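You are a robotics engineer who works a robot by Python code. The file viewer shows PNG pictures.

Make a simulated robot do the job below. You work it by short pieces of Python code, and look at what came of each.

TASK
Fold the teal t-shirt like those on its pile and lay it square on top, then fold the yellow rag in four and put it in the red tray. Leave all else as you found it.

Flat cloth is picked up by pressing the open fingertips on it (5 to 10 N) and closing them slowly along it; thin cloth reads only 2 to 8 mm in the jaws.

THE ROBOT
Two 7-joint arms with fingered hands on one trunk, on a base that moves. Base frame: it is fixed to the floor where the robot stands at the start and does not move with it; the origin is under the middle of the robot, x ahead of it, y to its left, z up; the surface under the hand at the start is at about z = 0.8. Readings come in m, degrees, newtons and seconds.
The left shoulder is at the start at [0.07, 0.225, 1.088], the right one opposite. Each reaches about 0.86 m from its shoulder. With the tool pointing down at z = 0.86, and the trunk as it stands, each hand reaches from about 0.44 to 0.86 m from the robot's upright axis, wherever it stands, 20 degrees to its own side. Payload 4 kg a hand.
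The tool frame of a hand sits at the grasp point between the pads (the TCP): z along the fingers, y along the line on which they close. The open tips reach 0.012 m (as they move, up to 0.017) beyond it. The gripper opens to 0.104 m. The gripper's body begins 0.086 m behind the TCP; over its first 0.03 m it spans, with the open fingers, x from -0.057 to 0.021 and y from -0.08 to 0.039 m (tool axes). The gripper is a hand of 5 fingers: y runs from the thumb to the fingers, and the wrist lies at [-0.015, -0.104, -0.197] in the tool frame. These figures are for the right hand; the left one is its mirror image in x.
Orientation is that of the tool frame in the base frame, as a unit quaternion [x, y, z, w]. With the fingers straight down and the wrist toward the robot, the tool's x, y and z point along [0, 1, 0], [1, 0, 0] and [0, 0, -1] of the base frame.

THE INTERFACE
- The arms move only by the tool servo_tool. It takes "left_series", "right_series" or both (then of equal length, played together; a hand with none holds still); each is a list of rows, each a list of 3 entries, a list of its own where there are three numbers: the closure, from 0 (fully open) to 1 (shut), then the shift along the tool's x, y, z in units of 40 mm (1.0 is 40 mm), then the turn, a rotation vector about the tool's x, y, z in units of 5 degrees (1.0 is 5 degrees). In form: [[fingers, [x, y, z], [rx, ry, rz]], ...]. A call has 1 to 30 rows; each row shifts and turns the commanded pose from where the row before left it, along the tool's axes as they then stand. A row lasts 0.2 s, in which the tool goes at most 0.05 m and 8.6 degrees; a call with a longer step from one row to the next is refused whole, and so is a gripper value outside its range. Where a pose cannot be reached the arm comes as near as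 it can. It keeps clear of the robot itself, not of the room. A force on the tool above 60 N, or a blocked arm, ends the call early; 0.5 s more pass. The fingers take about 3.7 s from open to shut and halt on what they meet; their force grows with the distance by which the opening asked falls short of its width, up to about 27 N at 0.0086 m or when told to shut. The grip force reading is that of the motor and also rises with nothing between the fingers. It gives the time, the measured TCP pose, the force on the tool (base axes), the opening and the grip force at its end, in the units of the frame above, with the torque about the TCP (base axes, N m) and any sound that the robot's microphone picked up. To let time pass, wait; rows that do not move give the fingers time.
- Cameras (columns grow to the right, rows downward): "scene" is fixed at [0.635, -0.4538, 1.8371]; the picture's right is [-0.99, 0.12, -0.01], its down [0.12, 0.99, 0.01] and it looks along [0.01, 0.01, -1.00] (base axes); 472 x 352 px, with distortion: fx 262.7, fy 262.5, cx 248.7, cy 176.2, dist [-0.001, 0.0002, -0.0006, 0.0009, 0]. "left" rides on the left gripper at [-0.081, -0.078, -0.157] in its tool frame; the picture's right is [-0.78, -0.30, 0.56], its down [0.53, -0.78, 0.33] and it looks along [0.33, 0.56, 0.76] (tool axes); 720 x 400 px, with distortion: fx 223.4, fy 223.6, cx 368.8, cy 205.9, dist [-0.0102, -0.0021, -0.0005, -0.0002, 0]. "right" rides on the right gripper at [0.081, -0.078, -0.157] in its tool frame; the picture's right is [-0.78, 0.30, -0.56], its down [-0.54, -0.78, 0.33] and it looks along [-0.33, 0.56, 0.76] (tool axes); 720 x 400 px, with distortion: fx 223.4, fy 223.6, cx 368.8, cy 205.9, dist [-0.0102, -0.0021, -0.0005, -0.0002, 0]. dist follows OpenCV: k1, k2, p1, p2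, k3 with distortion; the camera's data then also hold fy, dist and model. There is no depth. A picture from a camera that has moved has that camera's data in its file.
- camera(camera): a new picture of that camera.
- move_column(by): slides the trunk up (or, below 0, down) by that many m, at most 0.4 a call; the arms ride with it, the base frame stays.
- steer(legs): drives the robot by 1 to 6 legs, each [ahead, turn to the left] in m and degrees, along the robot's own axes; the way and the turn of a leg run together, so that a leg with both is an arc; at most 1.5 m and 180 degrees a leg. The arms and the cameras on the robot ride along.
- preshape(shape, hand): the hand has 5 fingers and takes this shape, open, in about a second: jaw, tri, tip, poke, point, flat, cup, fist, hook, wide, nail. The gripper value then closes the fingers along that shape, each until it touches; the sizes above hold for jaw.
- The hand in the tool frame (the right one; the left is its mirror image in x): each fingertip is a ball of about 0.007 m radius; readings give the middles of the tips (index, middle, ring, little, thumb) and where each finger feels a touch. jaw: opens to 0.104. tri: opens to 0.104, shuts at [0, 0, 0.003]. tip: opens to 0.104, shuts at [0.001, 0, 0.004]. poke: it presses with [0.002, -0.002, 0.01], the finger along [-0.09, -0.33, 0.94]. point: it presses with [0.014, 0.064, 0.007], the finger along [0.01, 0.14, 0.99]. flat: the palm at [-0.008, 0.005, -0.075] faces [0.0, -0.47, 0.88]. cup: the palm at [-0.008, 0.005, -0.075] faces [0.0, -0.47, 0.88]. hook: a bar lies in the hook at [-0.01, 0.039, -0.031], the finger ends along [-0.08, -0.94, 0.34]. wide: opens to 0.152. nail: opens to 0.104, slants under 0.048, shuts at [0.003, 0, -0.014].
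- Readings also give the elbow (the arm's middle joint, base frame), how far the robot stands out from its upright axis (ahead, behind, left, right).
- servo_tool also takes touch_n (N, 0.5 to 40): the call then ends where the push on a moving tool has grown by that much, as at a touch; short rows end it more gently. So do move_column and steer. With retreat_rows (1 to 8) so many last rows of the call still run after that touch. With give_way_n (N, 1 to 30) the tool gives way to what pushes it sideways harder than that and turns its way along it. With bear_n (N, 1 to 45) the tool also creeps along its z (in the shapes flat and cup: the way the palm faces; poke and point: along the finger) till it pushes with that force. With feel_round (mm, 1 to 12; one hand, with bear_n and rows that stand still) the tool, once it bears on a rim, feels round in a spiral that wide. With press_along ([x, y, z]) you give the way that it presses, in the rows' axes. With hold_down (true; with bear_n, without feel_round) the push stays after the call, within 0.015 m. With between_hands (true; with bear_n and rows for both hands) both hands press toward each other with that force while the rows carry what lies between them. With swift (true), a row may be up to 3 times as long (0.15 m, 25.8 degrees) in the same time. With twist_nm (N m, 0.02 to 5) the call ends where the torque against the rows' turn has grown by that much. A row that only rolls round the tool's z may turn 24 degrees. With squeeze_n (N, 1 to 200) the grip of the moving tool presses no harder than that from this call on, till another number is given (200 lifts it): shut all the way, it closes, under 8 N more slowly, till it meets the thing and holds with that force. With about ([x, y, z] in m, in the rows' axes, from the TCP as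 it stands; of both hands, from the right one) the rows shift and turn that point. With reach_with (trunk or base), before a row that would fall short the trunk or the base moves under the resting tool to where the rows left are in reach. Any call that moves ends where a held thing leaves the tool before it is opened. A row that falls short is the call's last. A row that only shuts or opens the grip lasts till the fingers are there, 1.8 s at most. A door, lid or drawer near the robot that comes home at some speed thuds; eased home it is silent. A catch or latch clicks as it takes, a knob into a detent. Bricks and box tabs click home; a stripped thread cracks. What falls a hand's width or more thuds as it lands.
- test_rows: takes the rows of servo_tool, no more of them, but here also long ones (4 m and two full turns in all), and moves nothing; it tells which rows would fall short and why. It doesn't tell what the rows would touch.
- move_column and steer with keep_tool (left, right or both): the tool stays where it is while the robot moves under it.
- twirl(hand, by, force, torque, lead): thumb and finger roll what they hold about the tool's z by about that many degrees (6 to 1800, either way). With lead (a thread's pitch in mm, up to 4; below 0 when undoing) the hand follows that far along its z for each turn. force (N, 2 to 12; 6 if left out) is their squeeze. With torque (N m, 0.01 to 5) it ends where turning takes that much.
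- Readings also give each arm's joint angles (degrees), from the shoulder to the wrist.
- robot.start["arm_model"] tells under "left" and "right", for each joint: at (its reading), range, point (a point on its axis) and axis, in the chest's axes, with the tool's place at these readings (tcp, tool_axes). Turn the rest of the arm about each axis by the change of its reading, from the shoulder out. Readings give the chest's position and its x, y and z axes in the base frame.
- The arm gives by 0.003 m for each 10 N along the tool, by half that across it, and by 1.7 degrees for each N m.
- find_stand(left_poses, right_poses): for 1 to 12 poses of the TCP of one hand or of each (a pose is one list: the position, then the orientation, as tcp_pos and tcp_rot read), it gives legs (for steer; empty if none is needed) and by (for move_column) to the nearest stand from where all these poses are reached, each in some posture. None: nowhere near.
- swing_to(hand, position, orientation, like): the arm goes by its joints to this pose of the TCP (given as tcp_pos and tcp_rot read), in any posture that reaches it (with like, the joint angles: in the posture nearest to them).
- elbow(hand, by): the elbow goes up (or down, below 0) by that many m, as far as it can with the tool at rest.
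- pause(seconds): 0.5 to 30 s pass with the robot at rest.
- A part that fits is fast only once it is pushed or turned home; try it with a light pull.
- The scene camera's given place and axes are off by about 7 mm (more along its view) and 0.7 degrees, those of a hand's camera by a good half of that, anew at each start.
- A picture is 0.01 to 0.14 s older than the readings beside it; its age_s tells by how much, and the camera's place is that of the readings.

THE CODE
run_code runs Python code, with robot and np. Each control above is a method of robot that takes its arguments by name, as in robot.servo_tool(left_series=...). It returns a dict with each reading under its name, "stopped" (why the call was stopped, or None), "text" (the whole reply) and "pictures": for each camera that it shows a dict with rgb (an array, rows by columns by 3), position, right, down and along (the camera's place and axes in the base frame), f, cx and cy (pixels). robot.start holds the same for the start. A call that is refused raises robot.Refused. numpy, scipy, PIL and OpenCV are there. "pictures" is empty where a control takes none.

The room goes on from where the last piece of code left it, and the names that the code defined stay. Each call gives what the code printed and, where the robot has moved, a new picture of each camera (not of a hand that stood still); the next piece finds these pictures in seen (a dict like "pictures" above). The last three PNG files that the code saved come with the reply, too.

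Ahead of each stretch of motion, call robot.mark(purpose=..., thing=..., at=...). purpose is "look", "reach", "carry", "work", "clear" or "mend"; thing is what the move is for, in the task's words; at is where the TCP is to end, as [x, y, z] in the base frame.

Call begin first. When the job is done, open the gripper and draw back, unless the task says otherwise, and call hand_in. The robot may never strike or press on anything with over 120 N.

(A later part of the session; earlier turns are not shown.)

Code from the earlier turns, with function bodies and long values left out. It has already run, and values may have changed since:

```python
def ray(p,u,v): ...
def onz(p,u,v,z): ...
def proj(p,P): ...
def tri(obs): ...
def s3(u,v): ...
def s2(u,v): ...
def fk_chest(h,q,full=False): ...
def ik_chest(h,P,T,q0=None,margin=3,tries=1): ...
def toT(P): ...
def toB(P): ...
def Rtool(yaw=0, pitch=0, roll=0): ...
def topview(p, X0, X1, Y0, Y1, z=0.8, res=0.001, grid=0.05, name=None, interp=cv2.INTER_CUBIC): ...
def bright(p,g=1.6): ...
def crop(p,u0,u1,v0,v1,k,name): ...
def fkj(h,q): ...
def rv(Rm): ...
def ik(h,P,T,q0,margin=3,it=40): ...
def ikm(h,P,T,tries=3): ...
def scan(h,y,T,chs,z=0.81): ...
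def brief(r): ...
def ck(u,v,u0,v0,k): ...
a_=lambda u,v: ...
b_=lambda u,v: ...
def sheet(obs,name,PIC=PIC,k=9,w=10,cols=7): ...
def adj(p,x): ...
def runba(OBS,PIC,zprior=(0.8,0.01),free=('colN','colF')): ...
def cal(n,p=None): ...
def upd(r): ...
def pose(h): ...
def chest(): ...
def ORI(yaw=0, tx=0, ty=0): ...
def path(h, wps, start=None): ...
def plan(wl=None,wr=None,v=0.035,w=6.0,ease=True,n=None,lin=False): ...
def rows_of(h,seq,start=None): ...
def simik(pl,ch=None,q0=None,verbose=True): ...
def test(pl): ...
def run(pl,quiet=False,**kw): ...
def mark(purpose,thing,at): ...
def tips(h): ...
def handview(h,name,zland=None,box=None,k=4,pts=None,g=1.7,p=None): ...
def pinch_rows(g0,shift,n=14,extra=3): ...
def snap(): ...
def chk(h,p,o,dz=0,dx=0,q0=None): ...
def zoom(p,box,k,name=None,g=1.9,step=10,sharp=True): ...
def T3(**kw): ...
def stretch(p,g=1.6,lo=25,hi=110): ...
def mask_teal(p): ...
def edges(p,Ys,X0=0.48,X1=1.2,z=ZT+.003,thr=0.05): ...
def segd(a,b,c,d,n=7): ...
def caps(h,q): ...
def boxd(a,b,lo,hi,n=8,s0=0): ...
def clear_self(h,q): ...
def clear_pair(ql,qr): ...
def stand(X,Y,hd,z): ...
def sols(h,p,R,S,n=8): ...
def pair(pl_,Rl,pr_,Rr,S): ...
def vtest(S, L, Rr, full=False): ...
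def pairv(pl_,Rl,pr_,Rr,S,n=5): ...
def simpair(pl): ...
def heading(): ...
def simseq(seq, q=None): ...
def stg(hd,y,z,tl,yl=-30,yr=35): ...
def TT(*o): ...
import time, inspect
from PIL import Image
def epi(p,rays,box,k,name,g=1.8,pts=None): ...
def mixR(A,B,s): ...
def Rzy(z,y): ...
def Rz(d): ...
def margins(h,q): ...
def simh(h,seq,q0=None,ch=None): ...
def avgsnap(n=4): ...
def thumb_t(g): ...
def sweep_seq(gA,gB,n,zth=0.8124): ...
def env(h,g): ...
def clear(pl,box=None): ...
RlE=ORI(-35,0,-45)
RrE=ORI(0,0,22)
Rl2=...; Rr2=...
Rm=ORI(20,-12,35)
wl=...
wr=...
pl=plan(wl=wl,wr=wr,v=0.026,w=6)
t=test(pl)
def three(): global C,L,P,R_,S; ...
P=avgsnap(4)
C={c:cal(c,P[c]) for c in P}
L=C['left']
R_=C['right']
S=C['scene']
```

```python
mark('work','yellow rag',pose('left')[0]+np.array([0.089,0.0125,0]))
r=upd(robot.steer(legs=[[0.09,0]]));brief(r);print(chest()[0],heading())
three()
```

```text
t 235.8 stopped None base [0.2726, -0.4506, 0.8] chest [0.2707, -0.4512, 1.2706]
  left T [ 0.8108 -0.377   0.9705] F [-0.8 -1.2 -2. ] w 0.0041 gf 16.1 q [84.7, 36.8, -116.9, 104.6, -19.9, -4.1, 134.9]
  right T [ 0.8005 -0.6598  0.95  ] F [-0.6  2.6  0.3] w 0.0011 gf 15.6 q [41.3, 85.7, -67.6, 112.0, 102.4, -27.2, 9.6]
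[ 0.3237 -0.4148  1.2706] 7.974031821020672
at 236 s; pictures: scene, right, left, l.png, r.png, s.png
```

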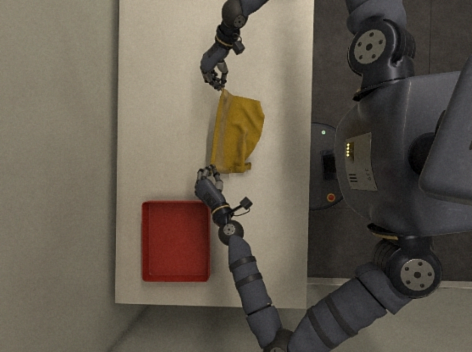

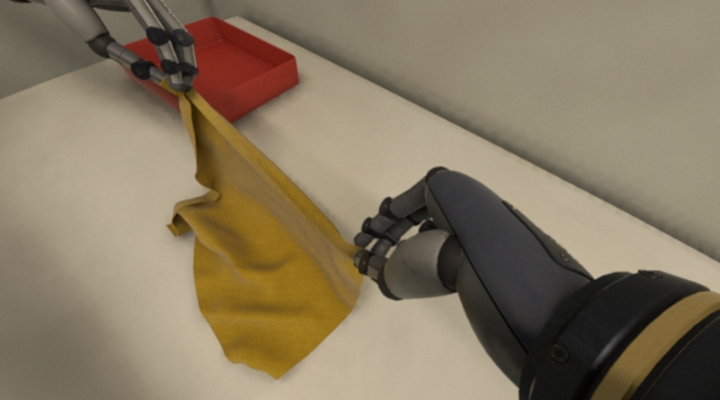

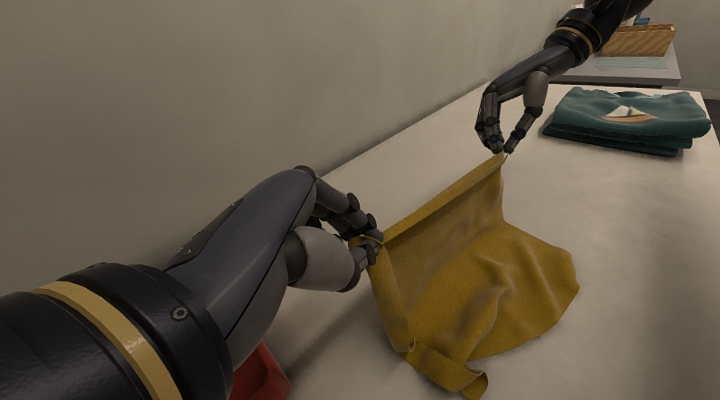

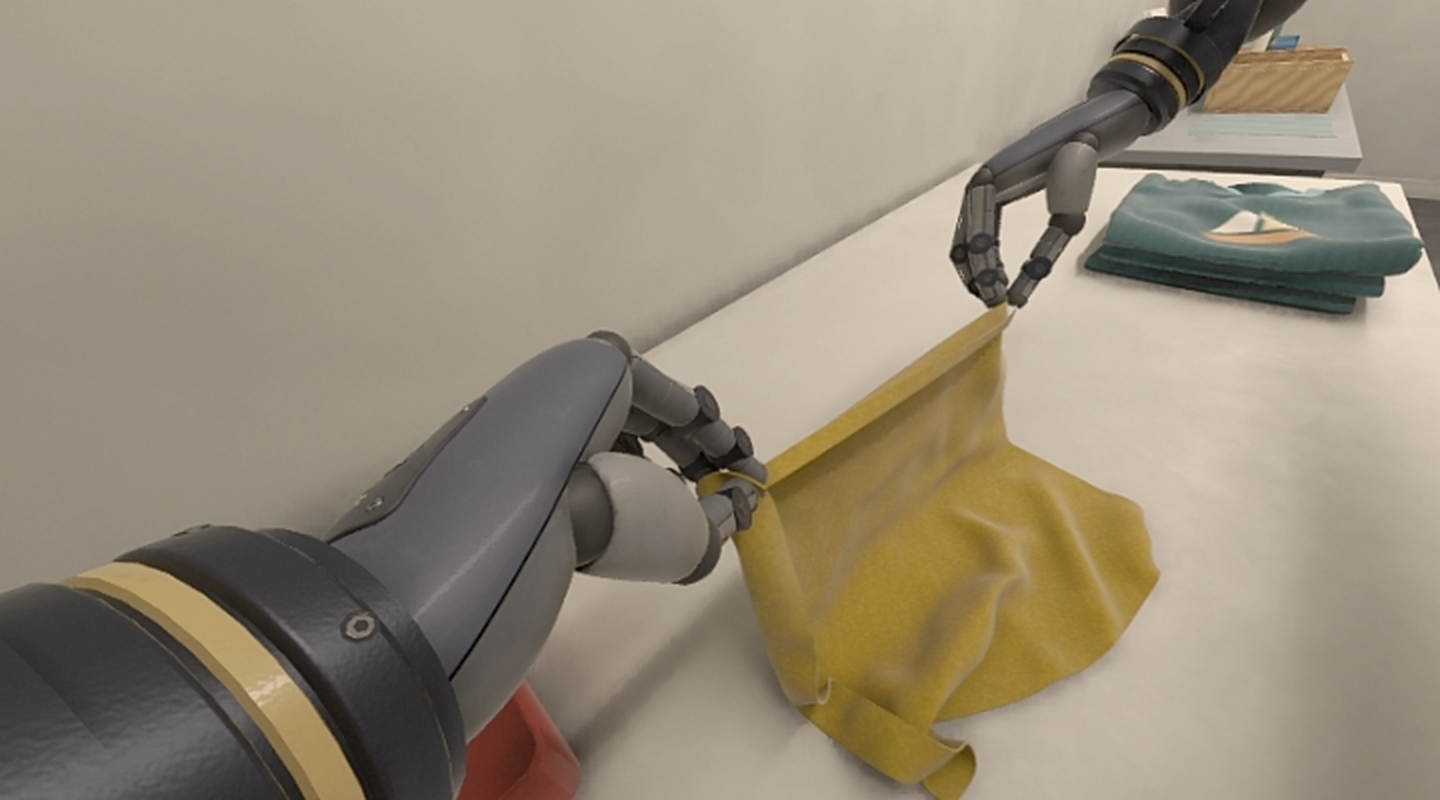

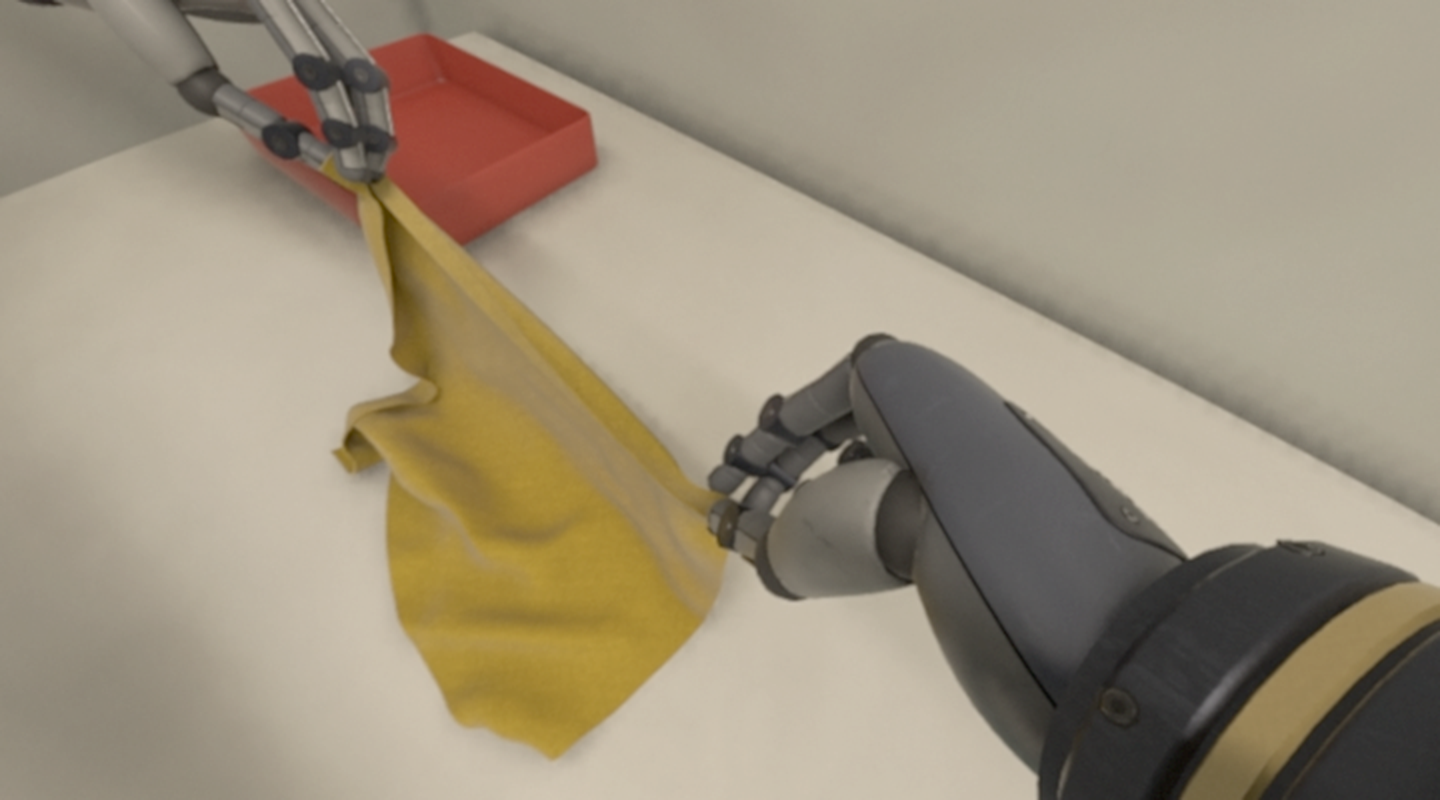

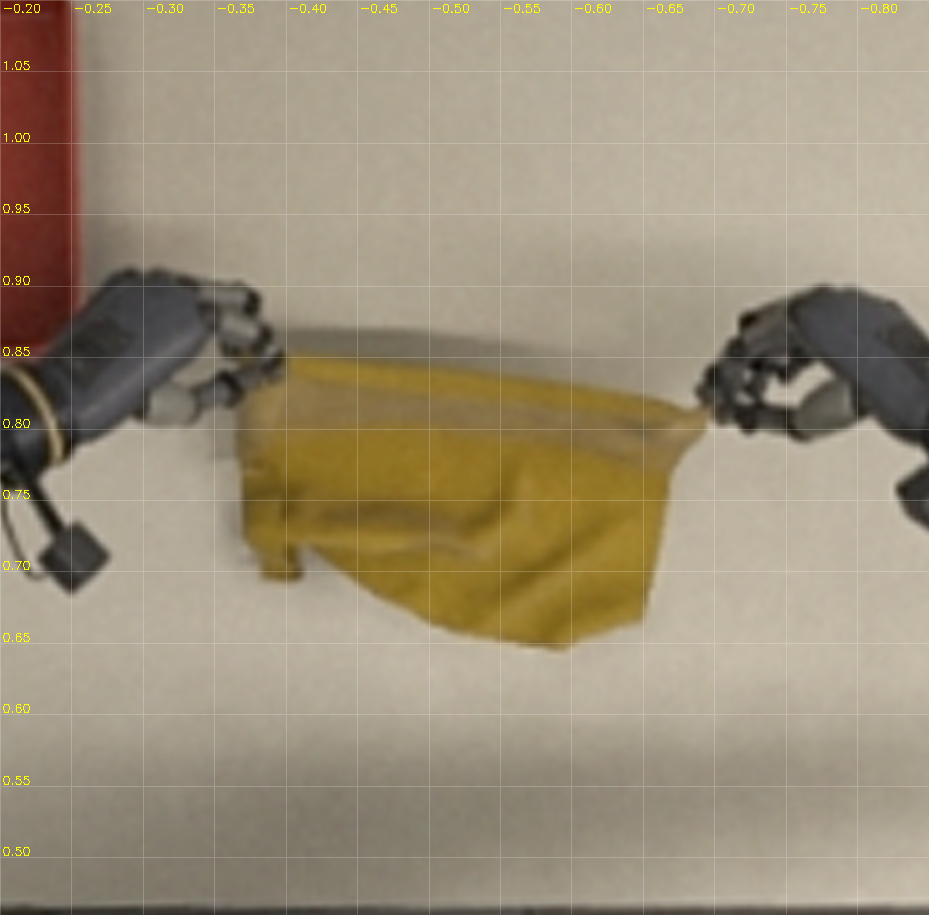

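```python
pl0,Rl0=pose('left');pr0,Rr0=pose('right')
for RlH,RrH,X in [(ORI(-85,0,-20),ORI(20,-12,35),0.69),(ORI(-85,-10,-25),ORI(25,-18,35),0.67),(ORI(-80,-15,-25),ORI(30,-20,35),0.66)]:
    wl=[((0.77,-0.385,1.07),mixR(Rl0,RlH,0.5),1.0),((X,-0.40,1.145),RlH,1.0)]
    wr=[((0.765,-0.663,1.045),mixR(Rr0,RrH,0.5),1.0),((X,-0.675,1.12),RrH,1.0)]
    pl=plan(wl=wl,wr=wr,v=0.026,w=6)
    simik(pl);t=test(pl)
```

```text
left n 12 max err mm 0.1 at 11 q [ 120.   37. -119.  123.  -29.   19.  128.] elbow [0.5768 0.034  1.3984]
right n 12 max err mm 0.2 at 1 q [ 58. 118. -69. 133. 140. -37. -10.] elbow [ 0.3549 -0.9413  1.3503]
every row is in reach
left fingertips at the last pose, as now bent (base frame): [[0.63, -0.491, 1.144], [0.648, -0.491, 1.145], [0.664, -0.487, 1.146], [0.679, -0.485, 1.157], [0.637, -0.482, 1.146]]
right fingertips at the last pose, as now bent (base frame): [[0.609, -0.744, 1.12], [0.612, -0.759, 1.111], [0.611, -0.775, 1.103], [0.617, -0.793, 1.104], [0.597, -0.753, 1.119]]
left n 12 max err mm 0.1 at 0 q [ 109.   41. -111.  122.  -26.   26.  129.] elbow [0.5801 0.0526 1.351 ]
right n 12 max err mm 0.1 at 0 q [ 57. 118. -69. 131. 145. -44. -16.] elbow [ 0.3563 -0.9412  1.3515]
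every row is in reach
left fingertips at the last pose, as now bent (base frame): [[0.61, -0.488, 1.146], [0.627, -0.489, 1.143], [0.644, -0.485, 1.141], [0.661, -0.484, 1.149], [0.617, -0.479, 1.146]]
right fingertips at the last pose, as now bent (base frame): [[0.589, -0.74, 1.12], [0.592, -0.755, 1.11], [0.592, -0.771, 1.102], [0.6, -0.788, 1.102], [0.577, -0.751, 1.119]]
left n 12 max err mm 0.1 at 0 q [ 112.   41. -114.  123.  -23.   25.  133.] elbow [0.5785 0.0509 1.3602]
right n 12 max err mm 0.2 at 0 q [ 56. 118. -70. 130. 150. -47. -24.] elbow [ 0.3567 -0.9413  1.3517]
every row is in reach
left fingertips at the last pose, as now bent (base frame): [[0.6, -0.487, 1.147], [0.618, -0.487, 1.142], [0.633, -0.483, 1.138], [0.651, -0.48, 1.144], [0.608, -0.478, 1.146]]
right fingertips at the last pose, as now bent (base frame): [[0.578, -0.739, 1.121], [0.583, -0.753, 1.11], [0.584, -0.769, 1.102], [0.593, -0.785, 1.102], [0.567, -0.75, 1.119]]
at 236 s; pictures: scene
```

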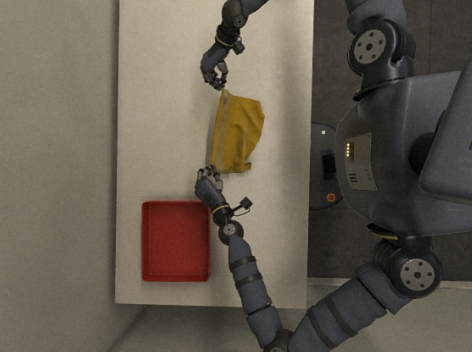

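```python
RlH,RrH,X=ORI(-85,-12,-22),ORI(30,-20,35),0.645
wl=[((0.765,-0.387,1.085),mixR(Rl0,RlH,0.5),1.0),((X,-0.40,1.15),RlH,1.0)]
wr=[((0.76,-0.665,1.06),mixR(Rr0,RrH,0.5),1.0),((X,-0.676,1.13),RrH,1.0)]
pl=plan(wl=wl,wr=wr,v=0.024,w=6)
simik(pl);t=test(pl)
if 'every row is in reach' in t['text']:
    mark('mend','yellow rag',(X,-0.40,1.15))
    r=run(pl);time.sleep(1.5);three()
```

```text
left n 14 max err mm 0.1 at 0 q [ 115.   40. -115.  126.  -24.   26.  132.] elbow [0.575  0.0471 1.3768]
right n 14 max err mm 0.2 at 0 q [ 59. 121. -71. 132. 150. -49. -24.] elbow [ 0.3376 -0.9357  1.355 ]
every row is in reach
left fingertips at the last pose, as now bent (base frame): [[0.585, -0.485, 1.151], [0.603, -0.486, 1.147], [0.619, -0.482, 1.145], [0.636, -0.481, 1.153], [0.593, -0.476, 1.151]]
right fingertips at the last pose, as now bent (base frame): [[0.563, -0.738, 1.13], [0.568, -0.752, 1.12], [0.569, -0.768, 1.111], [0.578, -0.784, 1.111], [0.552, -0.75, 1.128]]
t 239.7 stopped None base [0.2725, -0.4506, 0.8] chest [0.272, -0.4511, 1.2708]
  left T [ 0.6463 -0.3996  1.1496] F [-0.4 -0.6  0.1] w 0.0032 gf 16.1 q [115.6, 39.8, -115.2, 125.7, -24.0, 25.4, 131.5]
  right T [ 0.6455 -0.6756  1.1289] F [-0.8  1.7 -1.2] w 0.0 gf 16.0 q [59.0, 121.2, -71.3, 132.3, 150.1, -48.1, -23.5]
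at 242 s; pictures: scene, right, left, l.png, r.png, s.png
```

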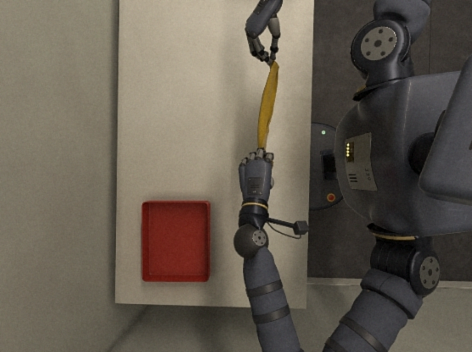

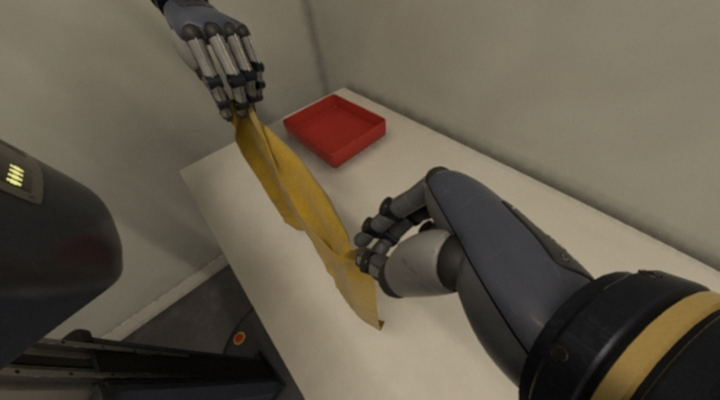

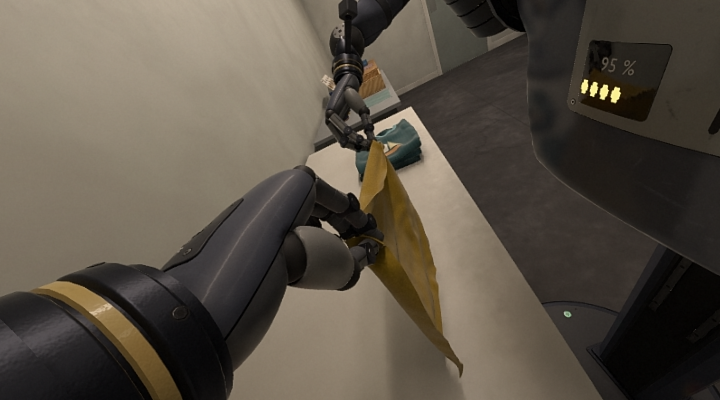

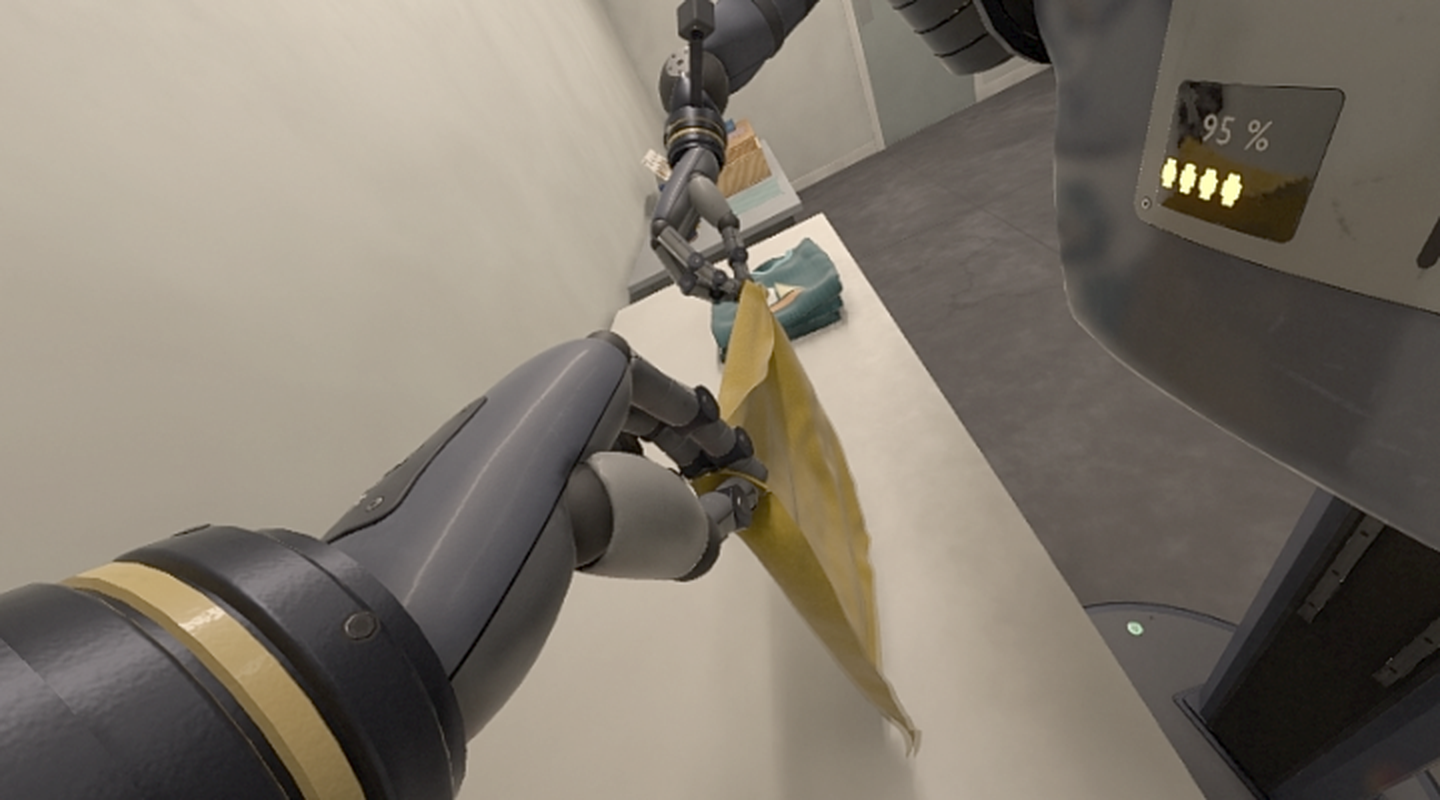

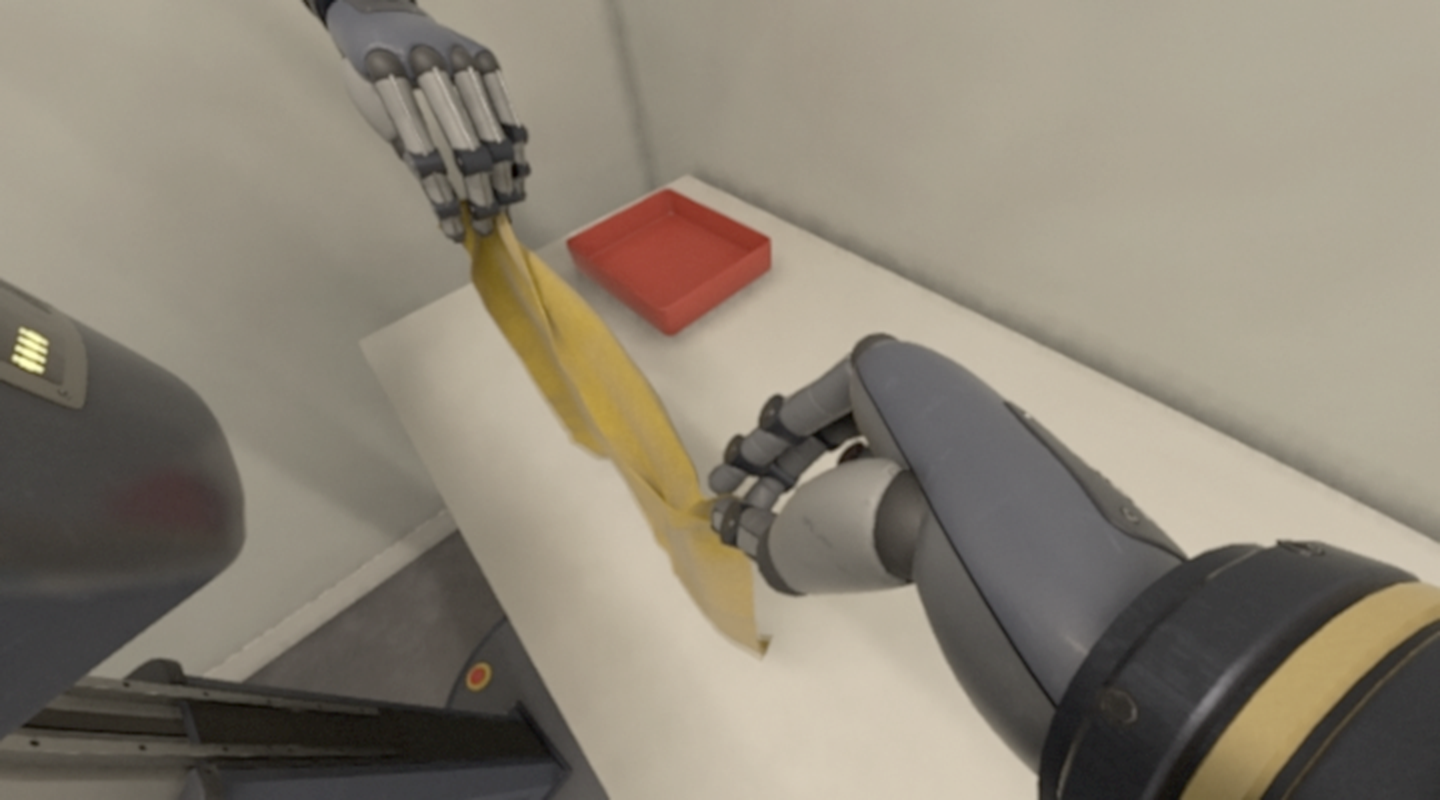

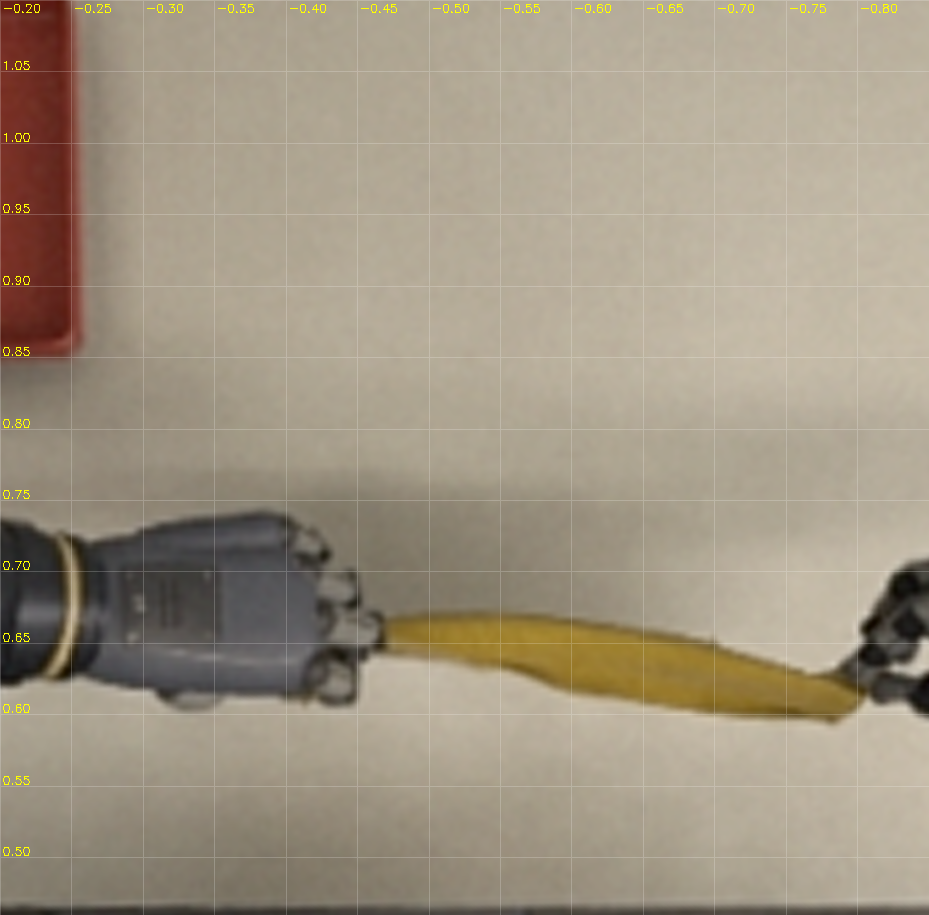

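```python
pl0,Rl0=pose('left');pr0,Rr0=pose('right')
def laypl(Rl2,Rr2,Xe):
    pts=[(0.695,-0.408,1.113),(0.775,-0.423,1.045),(0.858,-0.428,0.965),(Xe-0.045,-0.428,0.895),(Xe,-0.428,0.852)]
    fl=[0.0,0.1,0.45,0.8,1.0];fr=[0.15,0.4,0.65,0.85,1.0];dX=[0.003,0.01,0.02,0.028,0.032];dz=[0.021,0.022,0.02,0.016,0.012]
    wl=[(p,mixR(Rl0,Rl2,f),1.0) for p,f in zip(pts,fl)]
    wr=[((p[0]-a,p[1]-0.277,p[2]-b),mixR(Rr0,Rr2,f),1.0) for p,f,a,b in zip(pts,fr,dX,dz)]
    return plan(wl=wl,wr=wr,v=0.026,w=6)
for Rl2,Rr2,Xe in [(ORI(-75,5,-15),ORI(20,-12,15),0.975),(ORI(-65,0,-20),ORI(20,-12,15),0.975),(ORI(-70,10,-15),ORI(20,-12,15),0.975)]:
    pl=laypl(Rl2,Rr2,Xe);simik(pl);t=test(pl);clear(pl)
```

```text
left n 21 max err mm 2.6 at 20 q [  66.  -12. -102.    7.  -26.   53.   85.] elbow [ 0.662  -0.2305  1.1387]
right n 21 max err mm 0.2 at 1 q [ 49.  58. -70.  68. 102. -40. -13.] elbow [ 0.6117 -0.8729  1.1509]
left hand would fall short: row 21 (row 21: the arm is stretched; short by 0.004 m and 0.0 degrees; the last pose is in reach with the trunk moved by -0.05 m; with reach_with the robot looks for a place from which the rows are in reach)
left fingertips at the last pose, as now bent (base frame): [[0.909, -0.555, 0.85], [0.927, -0.552, 0.852], [0.942, -0.545, 0.854], [0.957, -0.542, 0.866], [0.915, -0.546, 0.853]]
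right fingertips at the last pose, as now bent (base frame): [[0.858, -0.803, 0.837], [0.859, -0.821, 0.834], [0.858, -0.839, 0.832], [0.864, -0.855, 0.839], [0.846, -0.814, 0.839]]
{'left': ('tray 0.083 at 20', 'lowest 0.837'), 'right': ('tray 0.411 at 17', 'lowest 0.823')}
left n 21 max err mm 3.3 at 20 q [  65.  -11. -102.    7.  -22.   51.   93.] elbow [ 0.6604 -0.2252  1.1333]
right n 21 max err mm 0.2 at 1 q [ 49.  58. -70.  68. 102. -40. -13.] elbow [ 0.6117 -0.8729  1.1509]
left hand would fall short: row 21 (row 21: the arm is stretched; short by 0.006 m and 0.0 degrees; the last pose is in reach with the trunk moved by -0.05 m; with reach_with the robot looks for a place from which the rows are in reach)
left fingertips at the last pose, as now bent (base frame): [[0.911, -0.556, 0.852], [0.929, -0.55, 0.85], [0.943, -0.541, 0.849], [0.958, -0.535, 0.859], [0.916, -0.546, 0.853]]
right fingertips at the last pose, as now bent (base frame): [[0.858, -0.803, 0.837], [0.859, -0.821, 0.834], [0.858, -0.839, 0.832], [0.864, -0.855, 0.839], [0.846, -0.814, 0.839]]
{'left': ('tray 0.077 at 20', 'lowest 0.835'), 'right': ('tray 0.411 at 17', 'lowest 0.823')}
left n 21 max err mm 0.3 at 1 q [  68.   -0. -103.   33.  -29.   34.   92.] elbow [ 0.6667 -0.1611  1.1421]
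right n 21 max err mm 0.2 at 1 q [ 49.  58. -70.  68. 102. -40. -13.] elbow [ 0.6117 -0.8729  1.1509]
every row is in reach
left fingertips at the last pose, as now bent (base frame): [[0.911, -0.555, 0.85], [0.928, -0.551, 0.852], [0.942, -0.542, 0.855], [0.956, -0.537, 0.868], [0.916, -0.546, 0.853]]
right fingertips at the last pose, as now bent (base frame): [[0.858, -0.803, 0.837], [0.859, -0.821, 0.834], [0.858, -0.839, 0.832], [0.864, -0.855, 0.839], [0.846, -0.814, 0.839]]
{'left': ('tray 0.083 at 20', 'lowest 0.836'), 'right': ('tray 0.411 at 17', 'lowest 0.823')}
at 243 s; pictures: scene
```

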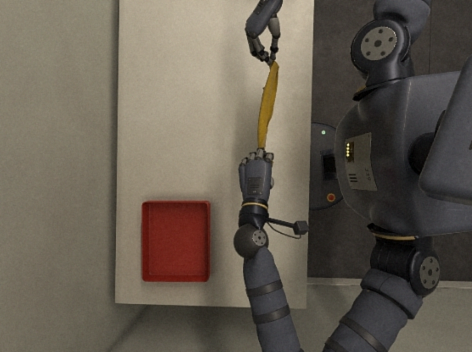

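```python
pl=laypl(ORI(-70,10,-15),ORI(20,-12,15),0.975)
mark('work','yellow rag',(0.975,-0.428,0.852))
r=run(pl);three()
```

```text
t 247.8 stopped None base [0.2725, -0.4506, 0.8] chest [0.2721, -0.4514, 1.2707]
  left T [ 0.9745 -0.4286  0.8516] F [ 0.3 -1.3 -0.5] w 0.0034 gf 16.0 q [67.9, -0.4, -103.3, 33.1, -27.8, 34.0, 91.2]
  right T [ 0.9439 -0.7037  0.8409] F [-2.   1.1  0. ] w 0.0 gf 16.1 q [50.3, 57.7, -71.3, 68.0, 103.4, -39.5, -13.4]
at 248 s; pictures: scene, right, left, l.png, r.png, s.png
```

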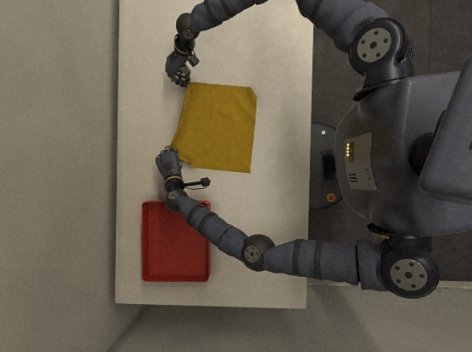

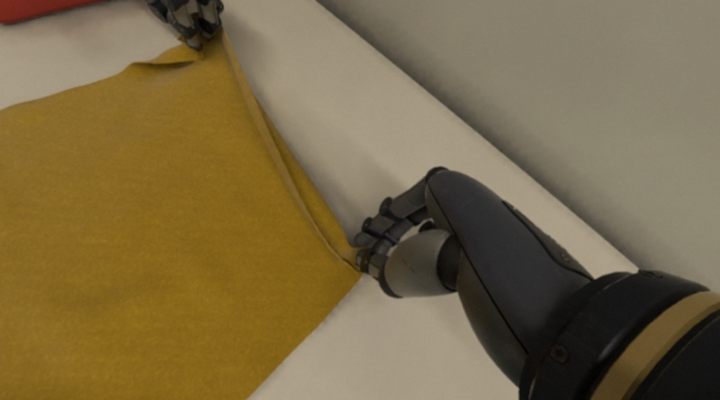

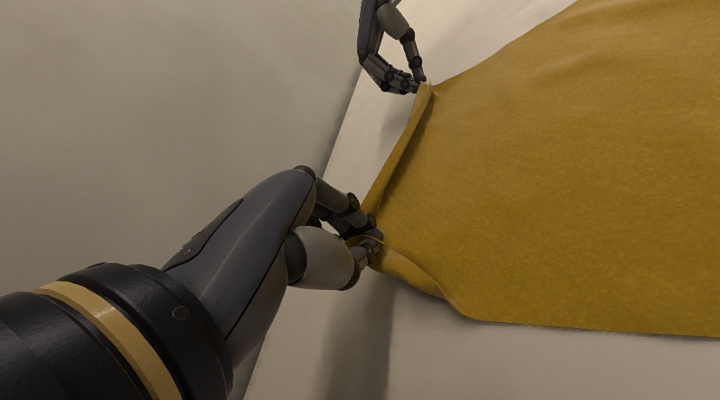

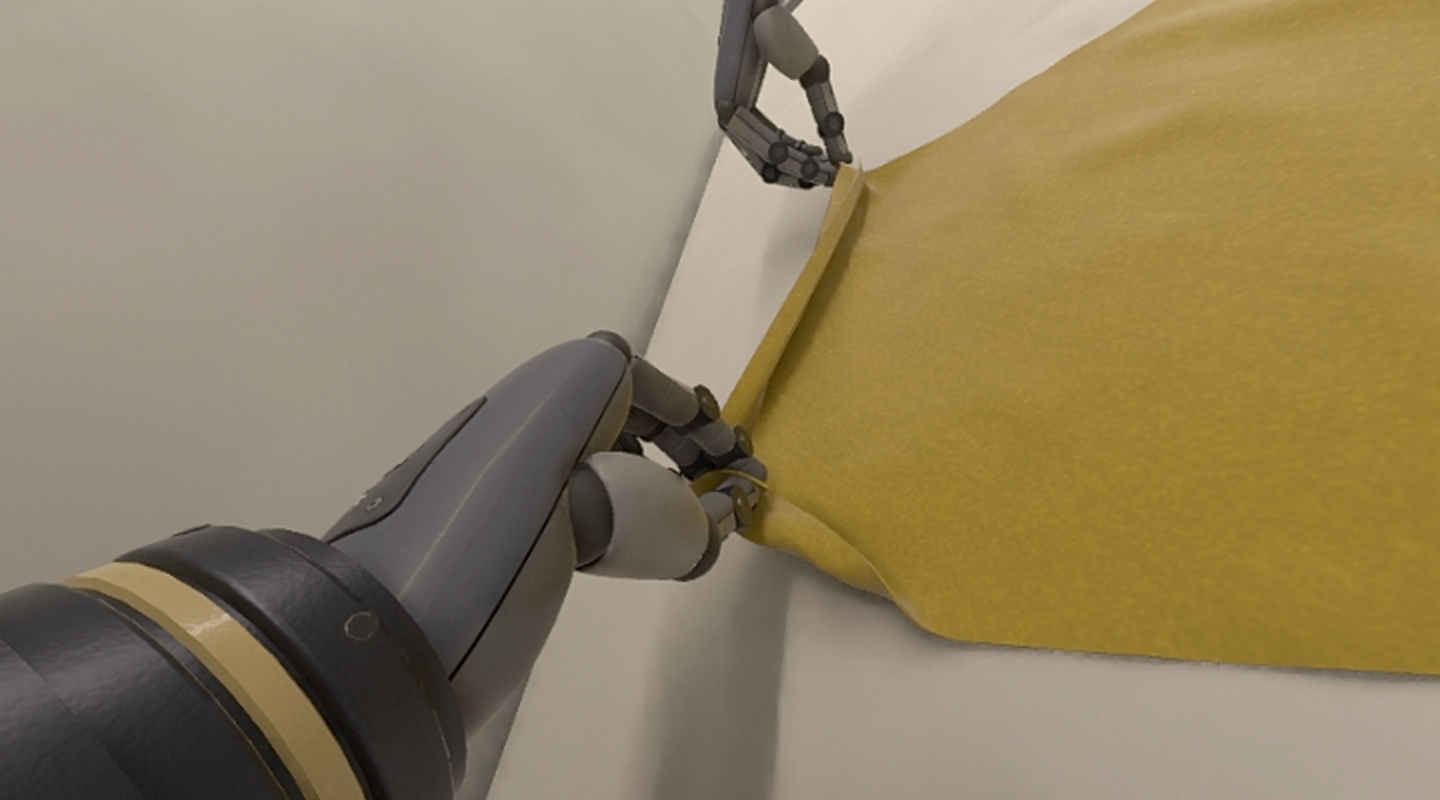

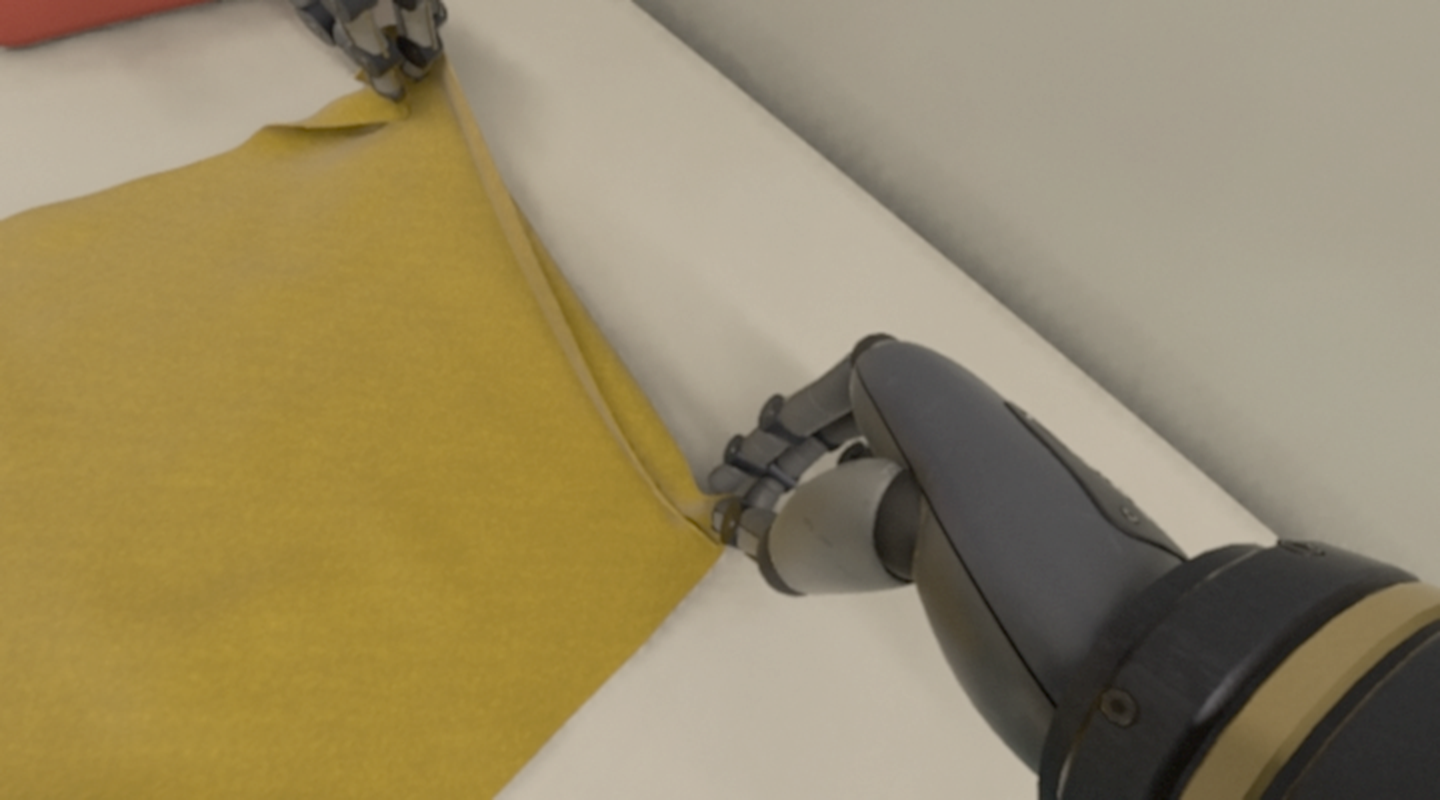

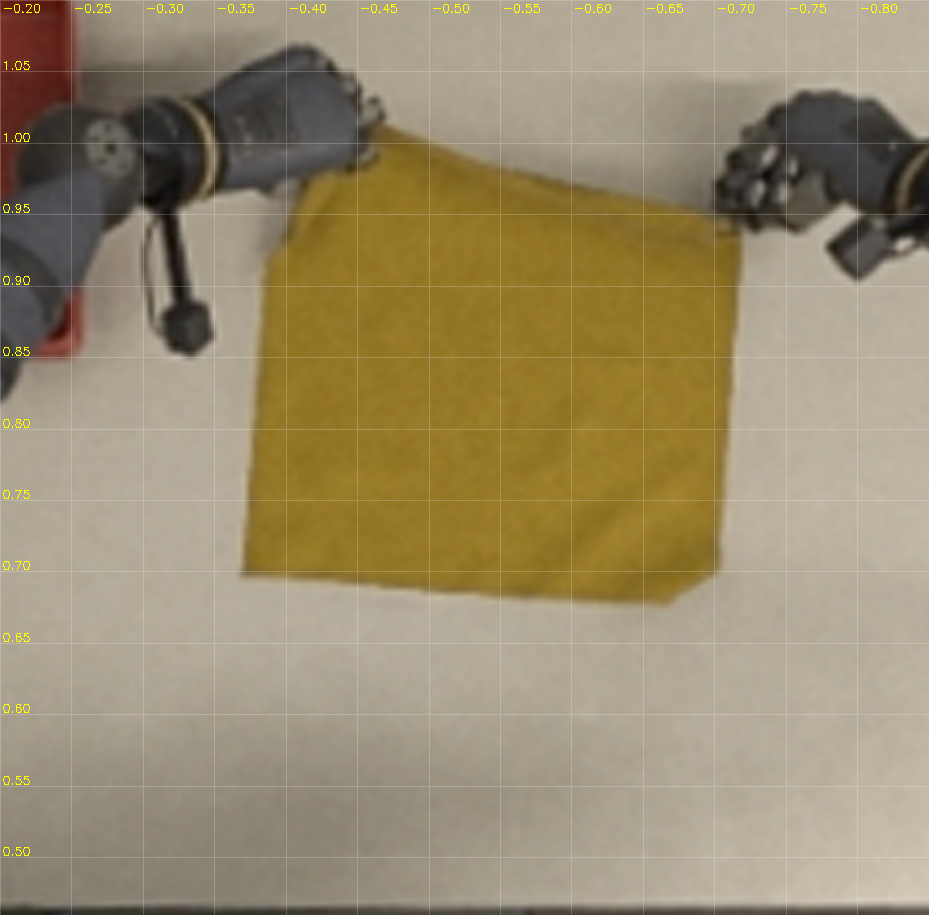

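```python
pl0,Rl0=pose('left');pr0,Rr0=pose('right')
wl=[(pl0+np.array([0.004,0.010,-0.002]),Rl0,0.88),(pl0+np.array([0.012,0.045,0.004]),Rl0,0.70),(pl0+np.array([0.012,0.062,0.04]),Rl0,0.6)]
wr=[(pr0+np.array([0.008,-0.002,-0.004]),Rr0,0.88),(pr0+np.array([0.048,-0.003,-0.010]),Rr0,0.72),(pr0+np.array([0.075,-0.008,0.03]),Rr0,0.6)]
pl=plan(wl=wl,wr=wr,v=0.016,w=6)
simik(pl);t=test(pl);clear(pl)
if 'every row is in reach' in t['text']:
    mark('clear','yellow rag',wl[-1][0])
    r=run(pl);time.sleep(0.5);three()
```

```text
left n 11 max err mm 0.3 at 4 q [  73.    9. -103.   41.  -28.   37.   93.] elbow [ 0.6691 -0.1084  1.1701]
right n 11 max err mm 0.2 at 8 q [ 59.  45. -69.  44. 107. -51. -25.] elbow [ 0.6694 -0.817   1.1523]
every row is in reach
left fingertips at the last pose, as now bent (base frame): [[0.93, -0.495, 0.89], [0.948, -0.491, 0.893], [0.962, -0.482, 0.896], [0.975, -0.477, 0.909], [0.935, -0.486, 0.894]]
right fingertips at the last pose, as now bent (base frame): [[0.931, -0.82, 0.867], [0.932, -0.838, 0.864], [0.931, -0.856, 0.862], [0.938, -0.872, 0.869], [0.92, -0.831, 0.869]]
{'left': ('tray 0.049 at 6', 'lowest 0.831'), 'right': ('tray 0.407 at 6', 'lowest 0.813')}
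t 250.6 stopped None base [0.2725, -0.4506, 0.8] chest [0.2723, -0.4513, 1.2707]
  left T [ 0.9871 -0.3668  0.8919] F [-0.6 -0.3 -1.3] w 0.0403 gf 0.1 q [73.0, 8.6, -103.2, 40.8, -28.2, 37.1, 93.2]
  right T [ 1.0194 -0.7121  0.8707] F [-1.1  2.9 -2.6] w 0.0401 gf 0.1 q [58.8, 44.9, -66.6, 43.3, 105.4, -51.4, -24.7]
at 251 s; pictures: scene, right, left, l.png, r.png, s.png
```

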